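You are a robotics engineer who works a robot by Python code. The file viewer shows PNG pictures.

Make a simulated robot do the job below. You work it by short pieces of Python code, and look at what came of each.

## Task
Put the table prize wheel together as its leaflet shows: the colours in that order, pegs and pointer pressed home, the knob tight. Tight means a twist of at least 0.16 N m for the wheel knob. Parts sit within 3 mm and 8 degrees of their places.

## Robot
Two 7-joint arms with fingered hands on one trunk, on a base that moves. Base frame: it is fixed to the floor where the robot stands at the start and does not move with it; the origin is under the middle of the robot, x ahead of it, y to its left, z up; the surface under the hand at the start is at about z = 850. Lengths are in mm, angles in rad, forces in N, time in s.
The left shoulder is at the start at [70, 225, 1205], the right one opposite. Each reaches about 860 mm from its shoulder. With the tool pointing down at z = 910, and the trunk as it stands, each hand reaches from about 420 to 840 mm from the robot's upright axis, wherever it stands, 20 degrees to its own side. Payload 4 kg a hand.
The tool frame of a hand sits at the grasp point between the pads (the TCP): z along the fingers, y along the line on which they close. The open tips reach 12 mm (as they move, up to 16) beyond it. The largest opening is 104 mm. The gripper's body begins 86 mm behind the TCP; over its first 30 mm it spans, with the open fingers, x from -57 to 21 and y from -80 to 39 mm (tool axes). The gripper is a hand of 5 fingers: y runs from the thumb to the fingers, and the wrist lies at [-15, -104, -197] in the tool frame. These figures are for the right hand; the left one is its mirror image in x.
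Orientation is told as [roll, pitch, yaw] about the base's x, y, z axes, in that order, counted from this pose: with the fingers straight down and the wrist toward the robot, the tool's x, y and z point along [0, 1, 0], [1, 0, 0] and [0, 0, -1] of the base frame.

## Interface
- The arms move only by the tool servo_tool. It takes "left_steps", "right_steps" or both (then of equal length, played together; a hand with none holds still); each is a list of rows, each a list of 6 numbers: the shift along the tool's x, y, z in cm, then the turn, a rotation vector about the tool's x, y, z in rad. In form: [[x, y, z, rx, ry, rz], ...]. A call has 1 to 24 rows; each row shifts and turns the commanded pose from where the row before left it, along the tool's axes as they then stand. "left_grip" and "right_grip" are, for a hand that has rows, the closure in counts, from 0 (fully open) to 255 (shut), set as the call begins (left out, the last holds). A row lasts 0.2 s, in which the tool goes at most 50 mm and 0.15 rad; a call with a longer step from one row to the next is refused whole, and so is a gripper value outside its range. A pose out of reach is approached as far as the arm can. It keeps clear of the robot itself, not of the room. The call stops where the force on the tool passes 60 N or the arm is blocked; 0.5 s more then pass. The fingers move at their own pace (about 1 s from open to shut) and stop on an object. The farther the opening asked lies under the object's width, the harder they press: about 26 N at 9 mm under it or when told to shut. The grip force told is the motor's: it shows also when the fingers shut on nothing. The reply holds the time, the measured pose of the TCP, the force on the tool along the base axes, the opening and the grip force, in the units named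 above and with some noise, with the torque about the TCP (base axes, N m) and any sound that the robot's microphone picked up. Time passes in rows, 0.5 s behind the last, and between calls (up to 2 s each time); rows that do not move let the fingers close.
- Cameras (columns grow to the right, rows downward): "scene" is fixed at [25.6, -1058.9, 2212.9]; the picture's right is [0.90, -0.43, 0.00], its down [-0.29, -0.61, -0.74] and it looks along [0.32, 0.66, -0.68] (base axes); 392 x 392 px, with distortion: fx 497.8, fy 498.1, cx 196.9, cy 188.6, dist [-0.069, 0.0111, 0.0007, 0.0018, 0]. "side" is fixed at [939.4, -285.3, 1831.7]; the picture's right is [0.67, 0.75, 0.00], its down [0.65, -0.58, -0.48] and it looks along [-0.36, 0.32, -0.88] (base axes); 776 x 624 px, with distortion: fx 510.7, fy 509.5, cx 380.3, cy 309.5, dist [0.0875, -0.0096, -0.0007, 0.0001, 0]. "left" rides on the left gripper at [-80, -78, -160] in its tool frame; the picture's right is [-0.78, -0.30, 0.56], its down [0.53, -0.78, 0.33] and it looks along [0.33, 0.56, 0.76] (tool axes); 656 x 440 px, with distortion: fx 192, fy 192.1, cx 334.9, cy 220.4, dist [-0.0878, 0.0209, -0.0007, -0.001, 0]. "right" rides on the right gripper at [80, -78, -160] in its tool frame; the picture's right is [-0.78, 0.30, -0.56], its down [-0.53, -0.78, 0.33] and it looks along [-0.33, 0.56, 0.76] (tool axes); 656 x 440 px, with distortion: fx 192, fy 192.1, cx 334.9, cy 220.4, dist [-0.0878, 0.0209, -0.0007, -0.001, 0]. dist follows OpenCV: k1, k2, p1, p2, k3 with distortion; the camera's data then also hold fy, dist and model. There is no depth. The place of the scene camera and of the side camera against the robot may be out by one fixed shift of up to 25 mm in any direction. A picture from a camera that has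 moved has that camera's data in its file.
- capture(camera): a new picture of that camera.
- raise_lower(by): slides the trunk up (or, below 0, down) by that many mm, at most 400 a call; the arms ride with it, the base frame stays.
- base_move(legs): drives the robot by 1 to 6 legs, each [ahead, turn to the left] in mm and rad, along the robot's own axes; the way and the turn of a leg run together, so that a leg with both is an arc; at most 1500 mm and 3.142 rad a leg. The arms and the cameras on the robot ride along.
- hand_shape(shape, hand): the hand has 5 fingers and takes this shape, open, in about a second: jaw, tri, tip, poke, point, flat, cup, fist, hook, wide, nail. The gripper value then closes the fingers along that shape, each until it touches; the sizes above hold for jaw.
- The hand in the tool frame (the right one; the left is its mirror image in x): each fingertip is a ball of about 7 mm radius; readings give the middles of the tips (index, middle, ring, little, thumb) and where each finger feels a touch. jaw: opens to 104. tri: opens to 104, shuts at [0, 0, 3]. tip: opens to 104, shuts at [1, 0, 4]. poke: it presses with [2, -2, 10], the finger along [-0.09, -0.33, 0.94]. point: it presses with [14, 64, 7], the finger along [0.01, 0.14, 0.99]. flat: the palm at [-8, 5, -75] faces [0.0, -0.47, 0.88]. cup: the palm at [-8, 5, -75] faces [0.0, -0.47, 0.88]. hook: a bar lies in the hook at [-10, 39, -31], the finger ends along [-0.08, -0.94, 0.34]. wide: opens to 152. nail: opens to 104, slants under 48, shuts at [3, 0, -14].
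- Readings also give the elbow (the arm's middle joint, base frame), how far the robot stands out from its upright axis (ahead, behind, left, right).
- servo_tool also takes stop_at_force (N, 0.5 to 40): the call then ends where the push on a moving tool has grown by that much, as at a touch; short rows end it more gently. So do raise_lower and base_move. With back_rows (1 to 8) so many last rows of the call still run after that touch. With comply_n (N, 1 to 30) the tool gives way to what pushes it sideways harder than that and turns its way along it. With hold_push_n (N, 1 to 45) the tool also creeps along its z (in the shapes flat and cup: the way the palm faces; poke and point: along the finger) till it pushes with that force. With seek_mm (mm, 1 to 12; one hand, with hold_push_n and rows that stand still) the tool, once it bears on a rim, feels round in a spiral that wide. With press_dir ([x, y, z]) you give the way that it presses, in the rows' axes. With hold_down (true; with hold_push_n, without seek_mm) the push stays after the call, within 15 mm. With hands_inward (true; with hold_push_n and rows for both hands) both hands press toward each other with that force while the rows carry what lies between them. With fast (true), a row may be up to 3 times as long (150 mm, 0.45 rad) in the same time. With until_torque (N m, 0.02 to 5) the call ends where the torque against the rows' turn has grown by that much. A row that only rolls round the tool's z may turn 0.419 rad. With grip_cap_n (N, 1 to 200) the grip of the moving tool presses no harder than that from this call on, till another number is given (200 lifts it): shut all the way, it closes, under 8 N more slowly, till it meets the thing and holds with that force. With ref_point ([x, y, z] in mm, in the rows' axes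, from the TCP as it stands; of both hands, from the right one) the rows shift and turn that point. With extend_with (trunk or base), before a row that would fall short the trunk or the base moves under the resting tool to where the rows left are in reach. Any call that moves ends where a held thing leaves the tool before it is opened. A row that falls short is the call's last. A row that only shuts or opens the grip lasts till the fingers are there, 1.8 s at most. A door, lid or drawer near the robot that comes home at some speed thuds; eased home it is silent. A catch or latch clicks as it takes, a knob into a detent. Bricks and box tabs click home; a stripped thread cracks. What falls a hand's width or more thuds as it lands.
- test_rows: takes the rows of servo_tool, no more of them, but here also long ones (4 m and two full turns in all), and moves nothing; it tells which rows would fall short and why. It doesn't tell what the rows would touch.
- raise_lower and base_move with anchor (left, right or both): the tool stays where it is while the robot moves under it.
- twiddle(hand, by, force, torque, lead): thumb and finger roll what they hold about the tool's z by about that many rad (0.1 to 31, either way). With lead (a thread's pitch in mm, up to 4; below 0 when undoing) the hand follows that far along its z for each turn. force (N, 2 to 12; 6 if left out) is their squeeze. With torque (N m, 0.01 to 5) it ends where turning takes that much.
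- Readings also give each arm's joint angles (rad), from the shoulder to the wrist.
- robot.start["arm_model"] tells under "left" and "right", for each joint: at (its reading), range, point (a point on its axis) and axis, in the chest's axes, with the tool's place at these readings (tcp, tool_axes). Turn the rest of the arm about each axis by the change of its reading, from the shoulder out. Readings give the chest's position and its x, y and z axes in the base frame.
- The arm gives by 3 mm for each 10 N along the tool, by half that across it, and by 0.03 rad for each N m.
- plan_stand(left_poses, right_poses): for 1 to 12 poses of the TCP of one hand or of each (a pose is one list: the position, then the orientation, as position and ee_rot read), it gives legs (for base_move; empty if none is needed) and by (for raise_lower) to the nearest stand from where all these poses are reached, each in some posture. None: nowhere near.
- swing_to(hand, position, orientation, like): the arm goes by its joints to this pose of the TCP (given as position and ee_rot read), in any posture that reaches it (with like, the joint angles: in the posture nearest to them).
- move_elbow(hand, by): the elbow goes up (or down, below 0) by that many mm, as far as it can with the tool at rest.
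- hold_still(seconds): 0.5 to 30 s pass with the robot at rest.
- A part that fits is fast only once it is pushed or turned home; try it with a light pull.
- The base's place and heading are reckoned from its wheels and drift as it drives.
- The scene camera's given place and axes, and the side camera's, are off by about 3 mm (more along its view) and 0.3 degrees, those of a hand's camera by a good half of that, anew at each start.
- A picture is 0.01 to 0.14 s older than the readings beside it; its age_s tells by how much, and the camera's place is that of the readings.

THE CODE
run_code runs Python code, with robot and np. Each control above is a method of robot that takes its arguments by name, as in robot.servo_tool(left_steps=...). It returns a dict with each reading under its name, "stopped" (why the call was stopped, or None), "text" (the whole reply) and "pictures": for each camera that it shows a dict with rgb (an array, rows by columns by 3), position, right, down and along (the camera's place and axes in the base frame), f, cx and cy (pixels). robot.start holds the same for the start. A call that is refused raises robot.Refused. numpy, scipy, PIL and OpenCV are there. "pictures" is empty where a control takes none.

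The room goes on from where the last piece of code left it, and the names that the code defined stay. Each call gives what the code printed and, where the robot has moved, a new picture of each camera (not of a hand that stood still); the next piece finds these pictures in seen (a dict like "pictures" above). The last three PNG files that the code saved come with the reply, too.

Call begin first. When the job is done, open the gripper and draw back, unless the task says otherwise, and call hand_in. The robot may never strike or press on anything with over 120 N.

Request:
begin()

```text
The code runs in /workdir/runs/start0.
clock: 0.0
left_position: [442.2, 321.0, 1141.9]
left_ee_rot: [0.002, 0.0, 0.0]
left_wrist_force: [0.7, -1.2, 0.1]
left_wrist_torque: [-0.01, -0.01, 0.01]
left_grip_width: 103.9
left_grip_force: 0.1
left_shape: jaw
left_fingertips: [[-5.8, 57.6, 2.9], [10.8, 59.0, 3.1], [27.9, 59.9, -0.1], [43.2, 56.9, -19.1], [0.5, -59.2, 2.6]]
left_joint angles: [0.881, 1.031, -0.168, 2.227, 1.194, -1.957, 0.693]
left_elbow: [214.8, 506.1, 1109.5]
right_position: [431.5, -89.9, 1099.1]
right_ee_rot: [0.0, -0.002, -0.001]
right_wrist_force: [-0.1, 0.5, -0.2]
right_wrist_torque: [-0.02, 0.0, 0.0]
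right_grip_width: 103.5
right_grip_force: 0.0
right_shape: jaw
right_fingertips: [[6.2, 57.9, 3.0], [-11.7, 58.4, 3.7], [-28.5, 58.9, -0.3], [-42.4, 57.2, -19.2], [-0.4, -59.4, 1.4]]
right_joint angles: [1.396, 0.557, -1.035, 2.3, 1.049, -2.011, 1.435]
right_elbow: [358.8, -385.1, 1164.7]
trunk travel left (down, up): [-700.0, 240.0]
robot x, y, heading: [1.7, 0.8, -0.001]
stands out: [518.0, 270.0, 588.0, 460.0]
chest position: [0.5, 1.1, 1205.4]
chest axes: [[1.0, 0.0, -0.0002], [0.0, 1.0, -0.0001], [0.0002, 0.0001, 1.0]]
at 0 s; pictures: scene, right, left, side
```

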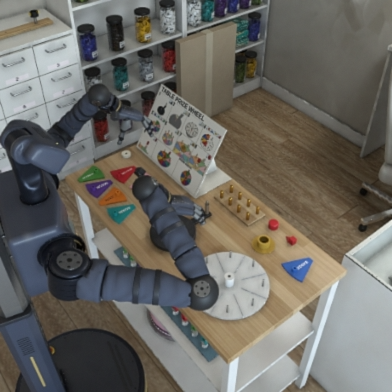

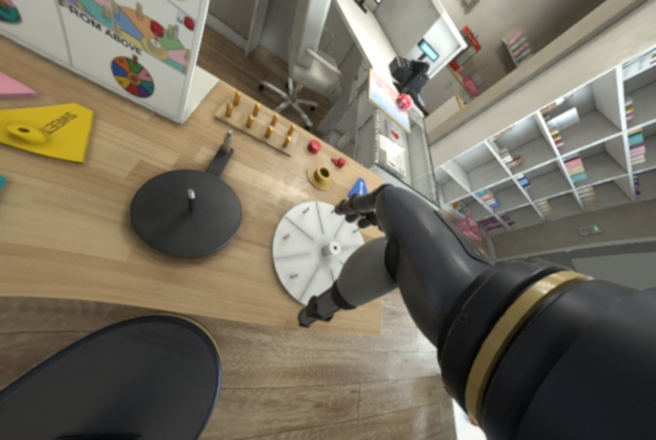

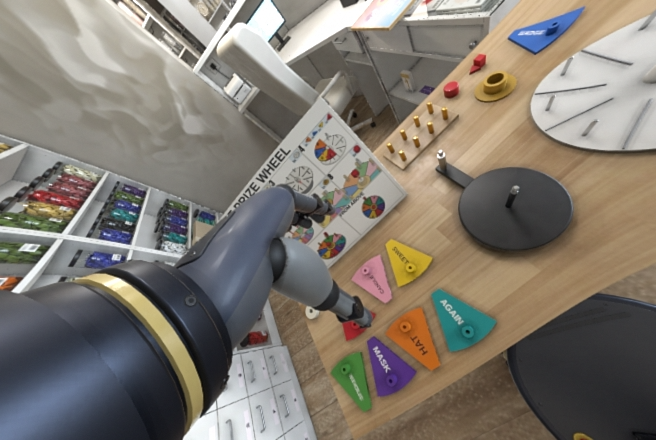

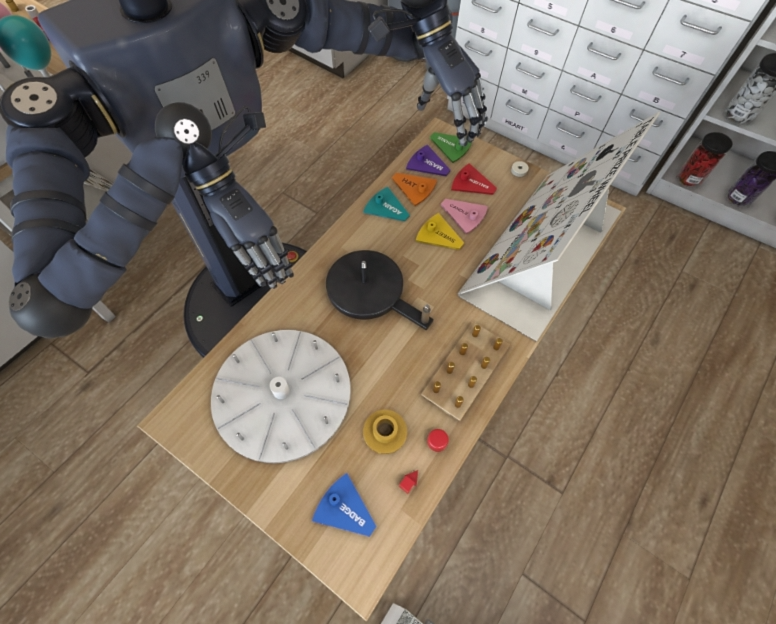

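```python
import numpy as np, cv2
from PIL import Image
s=robot.start
print(s.keys())
print(s['arm_model'])
for k,p in s['pictures'].items():
    print(k,{a:(b if a!='rgb' else b.shape) for a,b in p.items()})
def crop(p,x0,y0,x1,y1,sc,name):
    im=p['rgb'] if isinstance(p,dict) else p
    Image.fromarray(im[y0:y1,x0:x1]).resize((int((x1-x0)*sc),int((y1-y0)*sc)),Image.LANCZOS).save(name)
crop(s['pictures']['scene'],120,70,250,210,7,'a.png')
crop(s['pictures']['left'],220,80,420,280,5,'b.png')
crop(s['pictures']['side'],190,100,660,560,2.4,'c.png')
```

```text
dict_keys(['stopped', 'text', 'clock', 'left_position', 'left_ee_rot', 'left_wrist_force', 'left_wrist_torque', 'left_grip_width', 'left_grip_force', 'left_shape', 'left_fingertips', 'left_joint angles', 'left_elbow', 'right_position', 'right_ee_rot', 'right_wrist_force', 'right_wrist_torque', 'right_grip_width', 'right_grip_force', 'right_shape', 'right_fingertips', 'right_joint angles', 'right_elbow', 'trunk travel left (down, up)', 'robot x, y, heading', 'stands out', 'chest position', 'chest axes', 'pictures', 'arm_model'])
{'left': {'at': [0.88069, 1.03079, -0.16808, 2.22652, 1.19398, -1.95686, 0.69237], 'range': [[-1.15192, 2.96706], [-0.40143, 2.56563], [-2.56563, 2.56563], [0.03491, 2.51327], [-2.86234, 2.86234], [-2.00713, 2.00713], [-3.00197, 3.00197]], 'point': [[69.8, 154.9, 0.1], [69.8, 224.9, 0.1], [109.1, 309.8, -32.3], [215.4, 506.2, -94.5], [264.8, 460.1, -19.1], [337.1, 335.5, 134.8], [370.2, 335.5, 90.8]], 'axis': [[0.0, -1.0, -0.0001], [0.6364, -0.0001, 0.7713], [-0.3966, -0.8577, 0.3272], [0.5458, -0.5069, -0.6672], [-0.3433, 0.5911, -0.7299], [-0.5099, -0.7699, -0.3838], [-0.6015, 0.0001, 0.7989]], 'slides': [False, False, False, False, False, False, False], 'tcp': [441.5, 320.5, -62.5], 'tool_axes':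 [[-0.0002, 1.0, -0.0003], [1.0, 0.0002, -0.0005], [-0.0005, -0.0003, -1.0]]}, 'right': {'at': [1.39679, 0.55763, -1.0355, 2.30122, 1.04807, -2.0101, 1.43466], 'range': [[-1.15192, 2.96706], [-0.40143, 2.56563], [-2.56563, 2.56563], [0.03491, 2.51327], [-2.86234, 2.86234], [-2.00713, 2.00713], [-3.00197, 3.00197]], 'point': [[69.8, -155.1, 0.1], [69.8, -225.1, 0.1], [152.5, -277.5, -14.5], [356.3, -385.1, -39.9], [360.3, -294.3, 4.6], [327.0, -105.3, 91.8], [360.1, -105.3, 47.8]], 'axis': [[0.0, -1.0, -0.0001], [-0.173, 0.0001, -0.9849], [0.8357, -0.5291, -0.1468], [-0.117, -0.4329, 0.8938], [-0.1579, 0.8967, 0.4136], [0.7912, -0.1358, 0.5964], [0.6019, 0.0001, -0.7985]], 'slides': [False, False, False, False, False, False, False], 'tcp': [431.5, -90.3, -105.5], 'tool_axes': [[0.0, 1.0, 0.0001], [1.0, 0.0, 0.0002], [0.0002, 0.0001, -1.0]]}}
scene {'position': array([   25.6, -1058.9,  2212.9]), 'right': array([ 0.9023, -0.4312,  0.    ]), 'down': array([-0.2919, -0.6108, -0.736 ]), 'along': array([ 0.3174,  0.6641, -0.6769]), 'f': 497.8, 'cx': 196.9, 'cy': 188.6, 'fy': 498.1, 'dist': array([-0.069 ,  0.0111,  0.0007,  0.0018,  0.    ]), 'model': 'radial', 'age_s': 0.043, 'rgb': (392, 392, 3)}
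right {'position': array([ 355.1,  -10.4, 1258.8]), 'right': array([ 0.2957, -0.7765,  0.5564]), 'down': array([-0.7763, -0.5348, -0.3338]), 'along': array([ 0.5567, -0.3332, -0.7609]), 'f': 192.0, 'cx': 334.9, 'cy': 220.4, 'fy': 192.1, 'dist': array([-0.0878,  0.0209, -0.0007, -0.001 ,  0.    ]), 'model': 'radial', 'age_s': 0.045, 'rgb': (440, 656, 3)}
left {'position': array([ 363. ,  240.1, 1302.5]), 'right': array([-0.2961, -0.7764, -0.5563]), 'down': array([-0.7766,  0.5348, -0.333 ]), 'along': array([ 0.556 ,  0.3335, -0.7613]), 'f': 192.0, 'cx': 334.9, 'cy': 220.4, 'fy': 192.1, 'dist': array([-0.0878,  0.0209, -0.0007, -0.001 ,  0.    ]), 'model': 'radial', 'age_s': 0.041, 'rgb': (440, 656, 3)}
side {'position': array([ 939.4, -285.3, 1831.7]), 'right': array([0.666 , 0.7459, 0.    ]), 'down': array([ 0.6531, -0.5832, -0.483 ]), 'along': array([-0.3603,  0.3217, -0.8756]), 'f': 510.7, 'cx': 380.3, 'cy': 309.5, 'fy': 509.5, 'dist': array([ 0.0875, -0.0096, -0.0007,  0.0001,  0.    ]), 'model': 'radial', 'age_s': 0.081, 'rgb': (624, 776, 3)}
at 0 s; pictures: a.png, b.png, c.png
```

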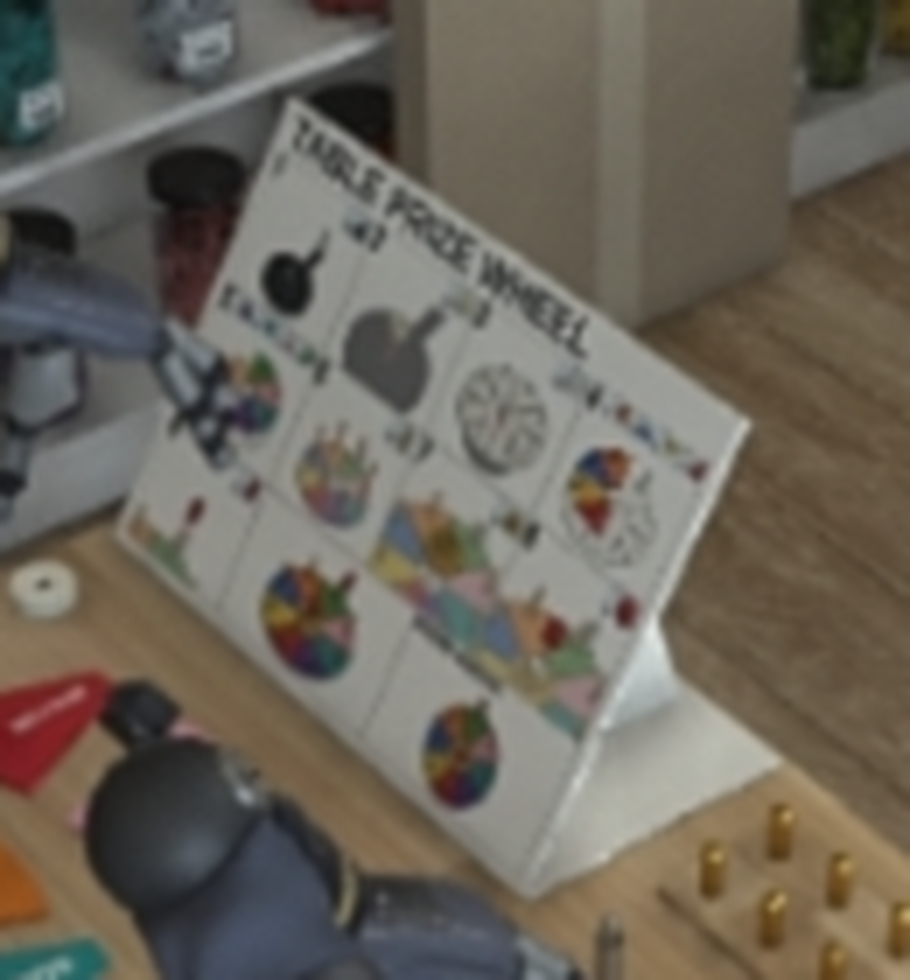

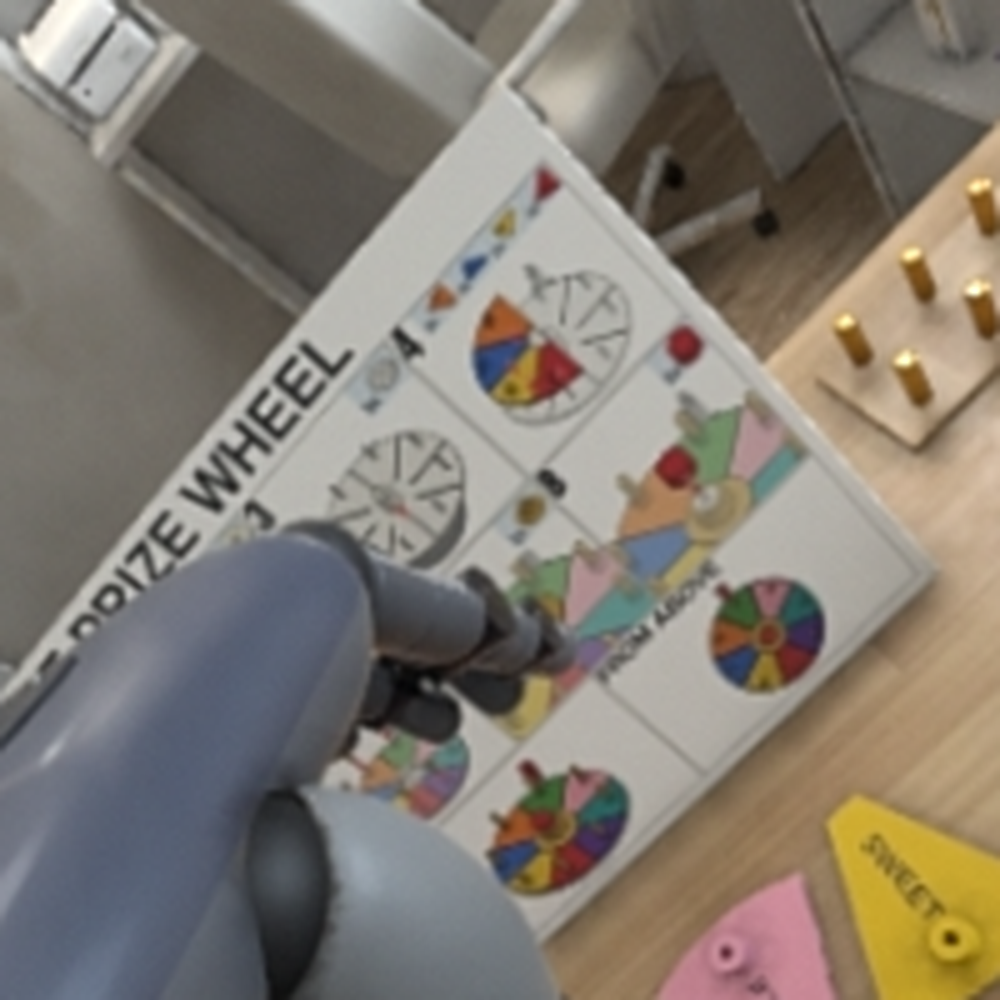

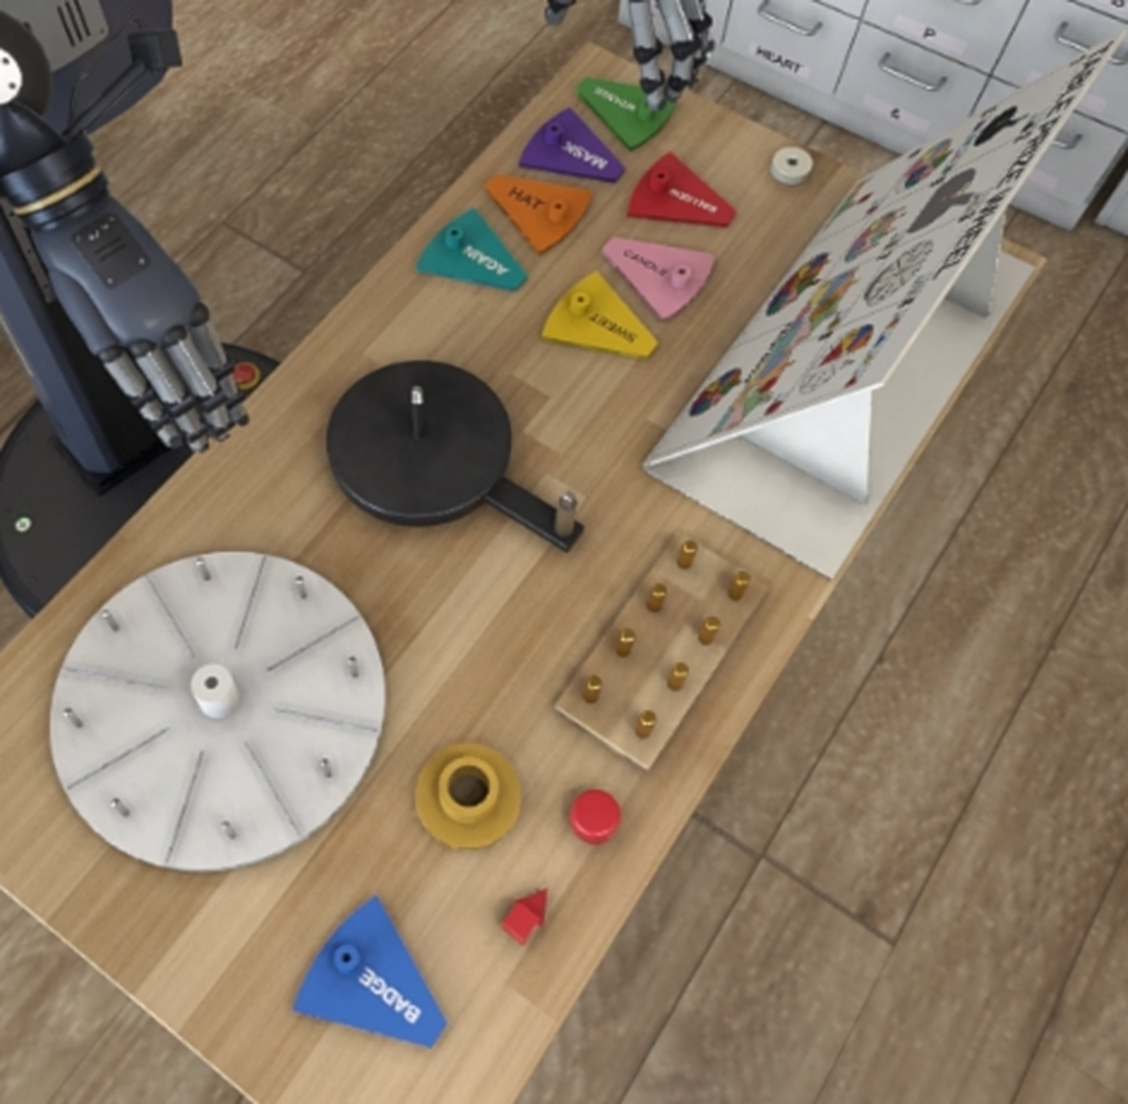

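```python
lib=r'''
import numpy as np, cv2
from PIL import Image, ImageDraw
from scipy.spatial.transform import Rotation as Rot
from scipy.optimize import least_squares
np.set_printoptions(precision=2,suppress=True,linewidth=160)
R0=np.array([[0,1,0],[1,0,0],[0,0,-1.]])
def rpy2R(r): return Rot.from_euler('xyz',r).as_matrix()@R0
def R2rpy(R): return Rot.from_matrix(R@R0.T).as_euler('xyz')
def camR(p):
    M=np.array([p['right'],p['down'],p['along']],float)
    u,s,vt=np.linalg.svd(M); return u@vt
def proj(p,P):
    P=np.asarray(P,float); sh=P.shape[:-1]
    q=(P.reshape(-1,3)-p['position'])@camR(p).T
    z=np.where(q[:,2]>1e-3,q[:,2],np.nan)
    x=q[:,0]/z;y=q[:,1]/z
    k1,k2,p1,p2,k3=p['dist']; r2=x*x+y*y
    d=1+k1*r2+k2*r2*r2+k3*r2**3
    xd=x*d+2*p1*x*y+p2*(r2+2*x*x); yd=y*d+p1*(r2+2*y*y)+2*p2*x*y
    return np.stack([p['f']*xd+p['cx'],p['fy']*yd+p['cy']],-1).reshape(sh+(2,))
def ray(p,uv):
    uv=np.asarray(uv,float); sh=uv.shape[:-1]; uv=uv.reshape(-1,2)
    xd=(uv[:,0]-p['cx'])/p['f']; yd=(uv[:,1]-p['cy'])/p['fy']
    k1,k2,p1,p2,k3=p['dist']; x=xd.copy();y=yd.copy()
    for i in range(40):
        r2=x*x+y*y; d=1+k1*r2+k2*r2*r2+k3*r2**3
        x=(xd-(2*p1*x*y+p2*(r2+2*x*x)))/d; y=(yd-(p1*(r2+2*y*y)+2*p2*x*y))/d
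    v=np.stack([x,y,np.ones_like(x)],-1)@camR(p)
    return (v/np.linalg.norm(v,axis=1,keepdims=True)).reshape(sh+(3,))
def onz(p,uv,z):
    v=ray(p,uv); t=(z-p['position'][2])/v[...,2]
    return p['position']+v*t[...,None]
def tri(obs):
    A=np.zeros((3,3));b=np.zeros(3)
    for p,uv in obs:
        v=ray(p,uv); M=np.eye(3)-np.outer(v,v); A+=M;b+=M@p['position']
    X=np.linalg.solve(A,b)
    return X,[float(np.round(np.linalg.norm(np.cross(X-p['position'],ray(p,uv))),1)) for p,uv in obs]
def crop(p,x0,y0,x1,y1,sc,name=None):
    im=p['rgb'] if isinstance(p,dict) else p
    o=Image.fromarray(im[y0:y1,x0:x1]).resize((int((x1-x0)*sc),int((y1-y0)*sc)),Image.LANCZOS)
    if name:o.save(name)
    return np.array(o)
def warp(p,P):
    uv=proj(p,P).astype(np.float32); uv=np.nan_to_num(uv,nan=-10)
    return cv2.remap(p['rgb'],uv[...,0],uv[...,1],cv2.INTER_CUBIC)
def top(p,x0,x1,y0,y1,z,sc,name=None,grid=50):
    # up = +x, left=+y
    xs=x1-(np.arange(int((x1-x0)*sc))+.5)/sc; ys=y1-(np.arange(int((y1-y0)*sc))+.5)/sc
    X,Y=np.meshgrid(xs,ys,indexing='ij'); im=warp(p,np.stack([X,Y,np.full_like(X,z)],-1))
    if grid:
        im=np.ascontiguousarray(im); ov=im.copy()
        for x in range(int(np.ceil(x0/grid))*grid,int(x1)+1,grid):
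            r=int(round((x1-x)*sc-.5)); cv2.line(ov,(0,r),(im.shape[1],r),(0,255,255),1)
        for y in range(int(np.ceil(y0/grid))*grid,int(y1)+1,grid):
            c=int(round((y1-y)*sc-.5)); cv2.line(ov,(c,0),(c,im.shape[0]),(0,255,255),1)
        im=cv2.addWeighted(im,.7,ov,.3,0)
        for x in range(int(np.ceil(x0/grid))*grid,int(x1)+1,grid):
            r=int((x1-x)*sc); cv2.putText(im,str(x),(2,r-2),0,.4,(0,0,255),1)
        for y in range(int(np.ceil(y0/grid))*grid,int(y1)+1,grid):
            c=int((y1-y)*sc); cv2.putText(im,str(y),(c+2,12),0,.4,(0,0,255),1)
    if name: Image.fromarray(im).save(name)
    return im
def look(p,C,half,n=800,name=None,up=(0,0,1)):
    # virtual pinhole looking at the point C, half width in mm
    C=np.array(C,float); a=C-p['position']; a/=np.linalg.norm(a)
    r=np.cross(a,up); r/=np.linalg.norm(r); d=np.cross(a,r)
    t=((np.arange(n)+.5)/n*2-1)*half
    P=C+t[None,:,None]*r+t[:,None,None]*d
    im=warp(p,P)
    if name: Image.fromarray(im).save(name)
    return im
def save(im,name): Image.fromarray(np.ascontiguousarray(im)).save(name)
'''
open('lib.py','w').write(lib); exec(lib)
S0=robot.start['pictures']
top(S0['side'],250,850,-550,600,850,1.3,'a.png')
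top(S0['left'],250,850,-550,600,850,1.3,'b.png')
top(S0['right'],250,850,-550,600,850,1.3,'c.png')
```

```text
at 0 s; pictures: a.png, b.png, c.png
```

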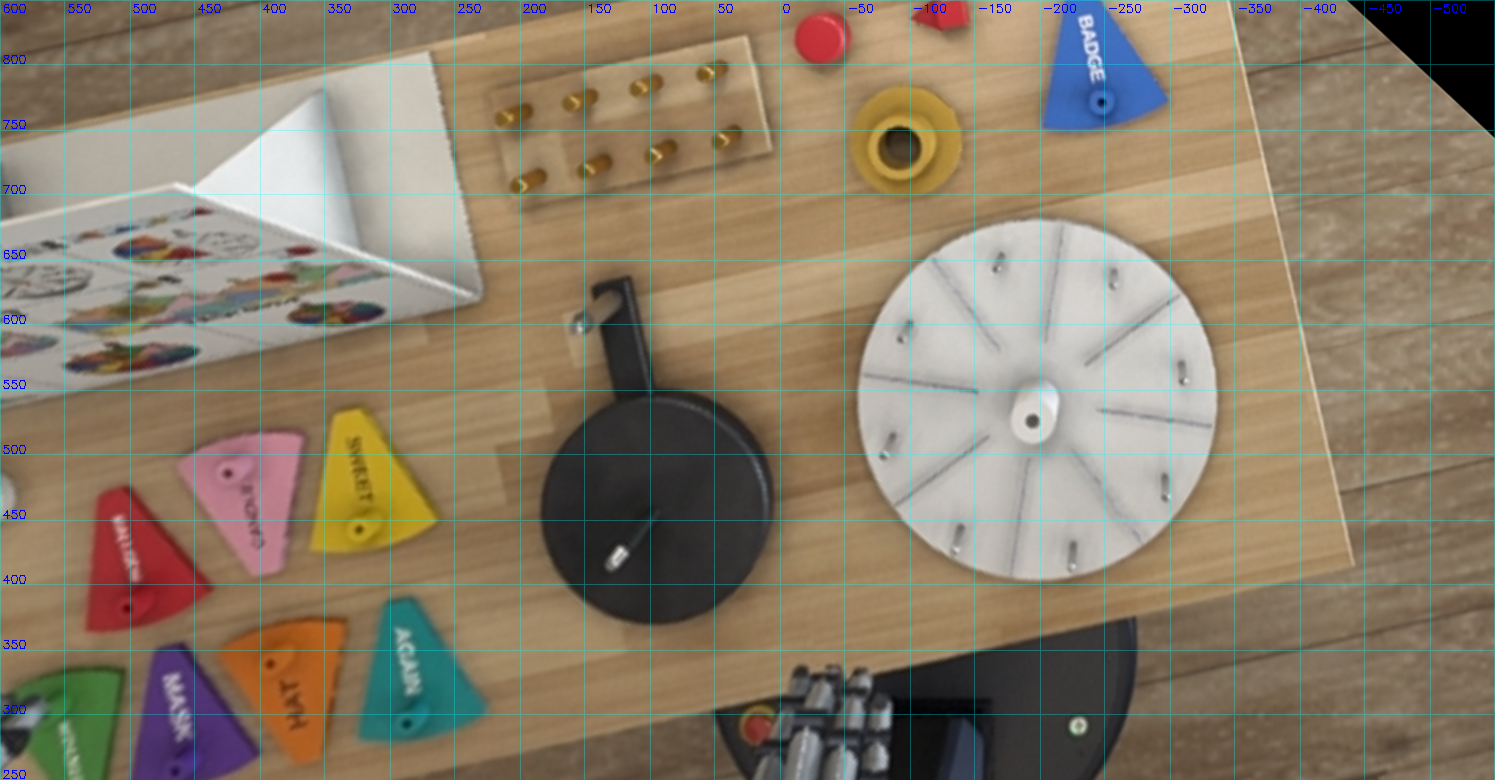

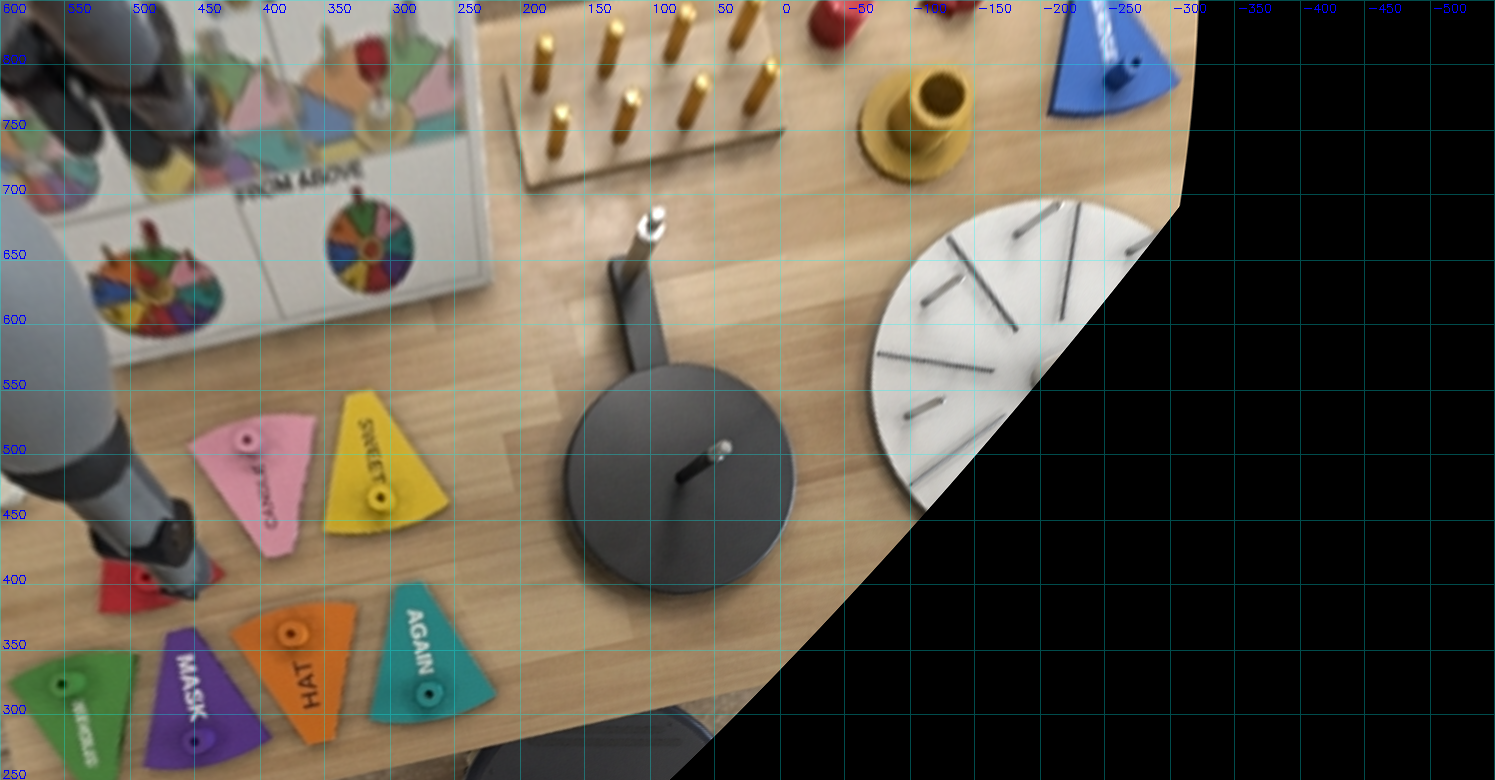

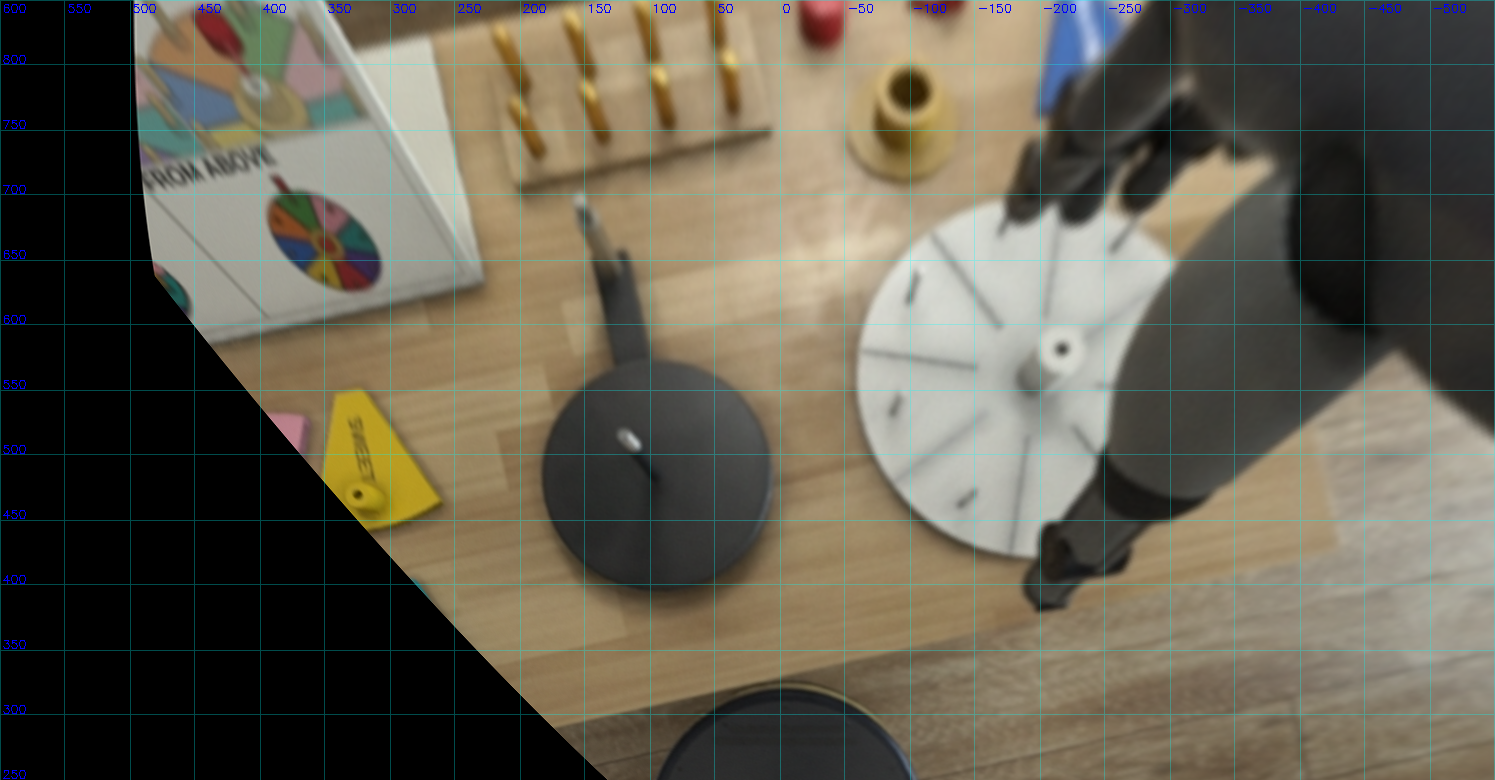

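```python
print('TR',tri([(S0['side'],(557,260)),(S0['scene'],(227,130)),(S0['left'],(320.5,96.5))]))
print('BR',tri([(S0['side'],(459,294)),(S0['scene'],(196,198)),(S0['left'],(407,195))]))
print('TL',tri([(S0['side'],(657,115)),(S0['scene'],(161.5,84))]))
print('BL',onz(S0['scene'],(137,146),850))
lib2=r'''
class St: pass
G=St(); G.r=robot.start; G.log=[]
def upd(r):
    G.r=r; return r
def pose(h,r=None):
    r=r or G.r
    return np.array(r[h+'_position'],float),rpy2R(r[h+'_ee_rot'])
def mkrows(p0,Ra,p1,Rb,step=40,ang=0.12,n=None):
    rv=Rot.from_matrix(Ra.T@Rb).as_rotvec(); d=np.asarray(p1,float)-p0
    if n is None: n=int(max(1,np.ceil(np.linalg.norm(d)/step),np.ceil(np.linalg.norm(rv)/ang)))
    rows=[];R=Ra.copy()
    for i in range(n):
        rows.append(list(map(float,np.r_[R.T@d/n/10,rv/n]))); R=R@Rot.from_rotvec(rv/n).as_matrix()
    return rows
def brief(h,r=None):
    r=r or G.r
    print(h,'t',r['clock'],'p',r[h+'_position'],'rot',r[h+'_ee_rot'],'F',r[h+'_wrist_force'],'T',r[h+'_wrist_torque'],'w',r[h+'_grip_width'],'gf',r[h+'_grip_force'],'stop',r['stopped'])
def extra(r=None):
    r=r or G.r
    skip=('clock','left_position','left_ee_rot','left_wrist_','left_grip_','left_shape','left_fingertips','left_joint','left_elbow','right_position','right_ee_rot','right_wrist_','right_grip_','right_shape','right_fingertips','right_joint','right_elbow','trunk travel','robot x','stands out','chest ')
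    L=[l for l in r['text'].split('\n') if l.strip() and not l.startswith(skip)]
    if L: print('   >>',' | '.join(L))
def servo(h,rows,grip=None,**kw):
    a={h+'_steps':rows}
    if grip is not None: a[h+'_grip']=int(grip)
    return upd(robot.servo_tool(**a,**kw))
def asR(rot,R):
    if rot is None: return R
    rot=np.asarray(rot,float)
    return rot if rot.shape==(3,3) else rpy2R(rot)
def move(h,p=None,rot=None,grip=None,step=40,ang=0.12,quiet=False,**kw):
    p0,Ra=pose(h); Rb=asR(rot,Ra); p=p0 if p is None else np.array(p,float)
    rows=mkrows(p0,Ra,p,Rb,step,ang)
    for i in range(0,len(rows),24):
        r=servo(h,rows[i:i+24],grip,**kw)
        if r['stopped']: break
    if not quiet or r['stopped']: brief(h); extra()
    return r
def test(h,p,rot=None):
    p0,Ra=pose(h); rows=mkrows(p0,Ra,p,asR(rot,Ra),60,0.25)
    if len(rows)>24: rows=mkrows(p0,Ra,p,asR(rot,Ra),n=24)
    r=robot.test_rows(**{h+'_steps':rows}); print(r['text']); return r
def cap(c):
    r=robot.capture(camera=c); return r['pictures'][c]
'''
open('lib2.py','w').write(lib2); exec(lib2)
r=robot.capture(camera='left'); print(r.keys(), r['text'])
```

```text
TR (array([ 774.1 ,  254.73, 1120.16]), [3.0, 3.3, 3.4])
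BR (array([628.37, 223.81, 859.44]), [3.8, 5.7, 3.7])
TL (array([ 682.19,  659.7 , 1122.57]), [1.5, 1.5])
BL [544.18 647.26 850.  ]
dict_keys(['stopped', 'text', 'taken', 'pictures']) taken
at 0 s; pictures: none, as the robot has not moved
```

```python
test('left',[465,510,1000],[0,0,0.6])
move('left',[465,510,1000],[0,0,0.6])
LBR=np.array([630,228,855.]);LTR=np.array([774,255,1120.]);LTL=np.array([682,660,1122.])
def leaf(p,name,a0=-.03,a1=1.03,b0=-.03,b1=1.03,sc=3.2):
    U=LTR-LTL;V=LBR-LTR
    a=np.linspace(a0,a1,int(np.linalg.norm(U)*(a1-a0)*sc));b=np.linspace(b0,b1,int(np.linalg.norm(V)*(b1-b0)*sc))
    P=LTL+a[None,:,None]*U+b[:,None,None]*V
    im=warp(p,P); save(im,name); return im
pl=cap('left'); leaf(pl,'a.png')
```

```text
every row is in reach
left fingertips at the last pose, as now bent (base frame): [[516.0, 537.0, 997.0], [507.0, 552.0, 996.0], [498.0, 566.0, 1000.0], [487.0, 577.0, 1019.0], [416.0, 476.0, 998.0]]
left t 1.9 p [462.9, 509.7, 1000.4] rot [-0.006, -0.002, 0.601] F [0.5, -0.2, 0.1] T [0.02, 0.02, 0.0] w 103.9 gf 0.0 stop None
   >> left joints allow a turn about the tool's z of: [3.491, -0.873]
at 2 s; pictures: scene, left, side, a.png
```

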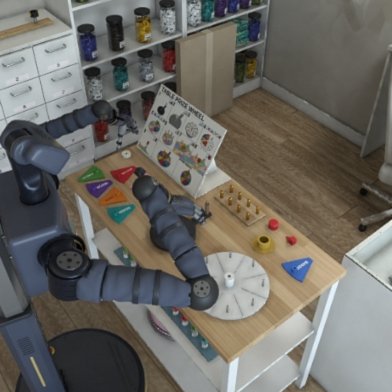

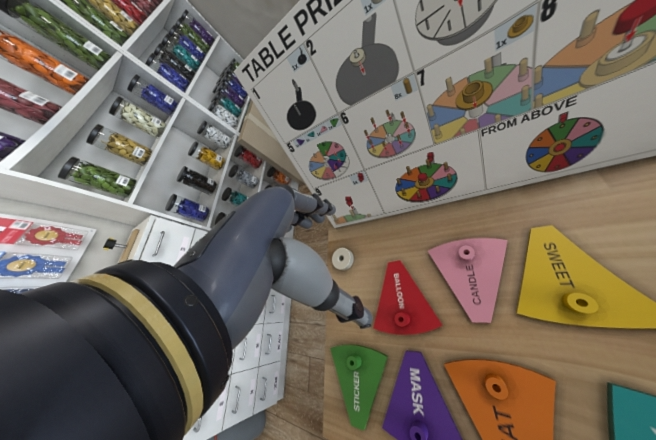

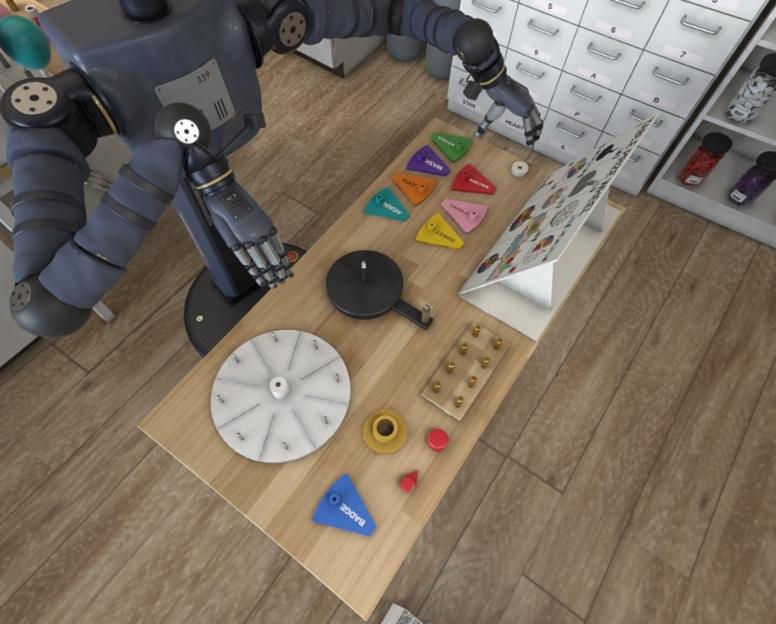

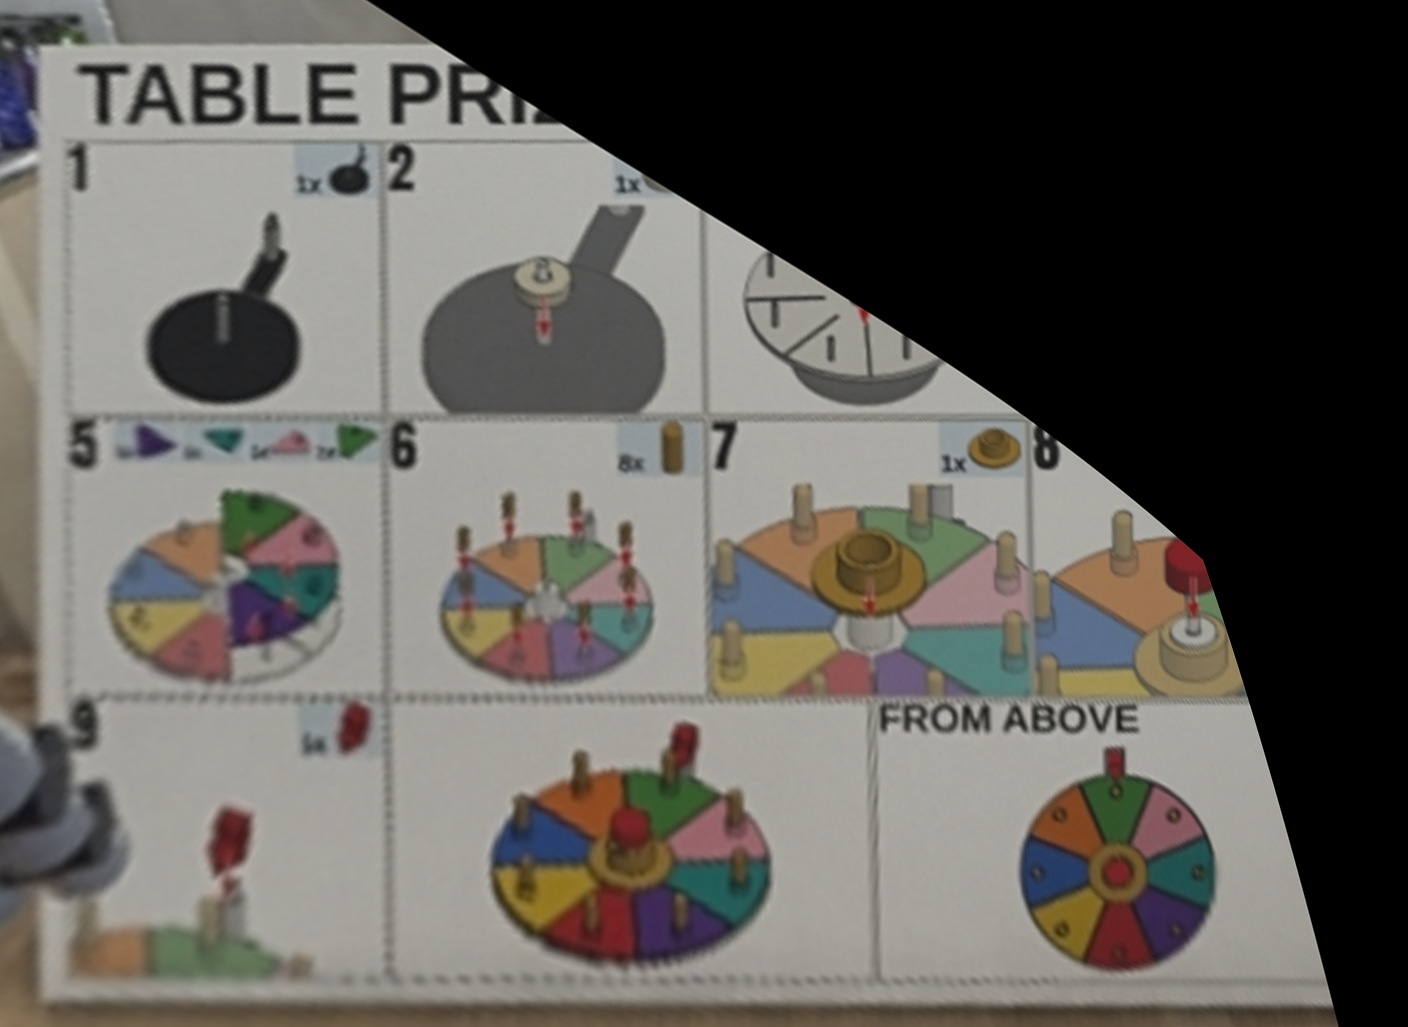

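```python
P1=pl
test('left',[540,470,1080],[0,-0.45,0.45])
move('left',[540,470,1080],[0,-0.45,0.45])
pl=cap('left'); P2=pl; leaf(pl,'a.png'); print(pl['position'])
```

```text
every row is in reach
left fingertips at the last pose, as now bent (base frame): [[593.0, 487.0, 1101.0], [587.0, 503.0, 1101.0], [578.0, 518.0, 1105.0], [562.0, 527.0, 1121.0], [495.0, 447.0, 1052.0]]
left t 3.1 p [543.3, 468.4, 1079.8] rot [0.012, -0.446, 0.442] F [-0.2, 0.6, 0.8] T [-0.01, -0.01, 0.02] w 103.9 gf 0.0 stop None
   >> left joints allow a turn about the tool's z of: [3.84, -0.873]
[ 450.3  334.1 1188.5]
at 3 s; pictures: scene, left, side, a.png
```

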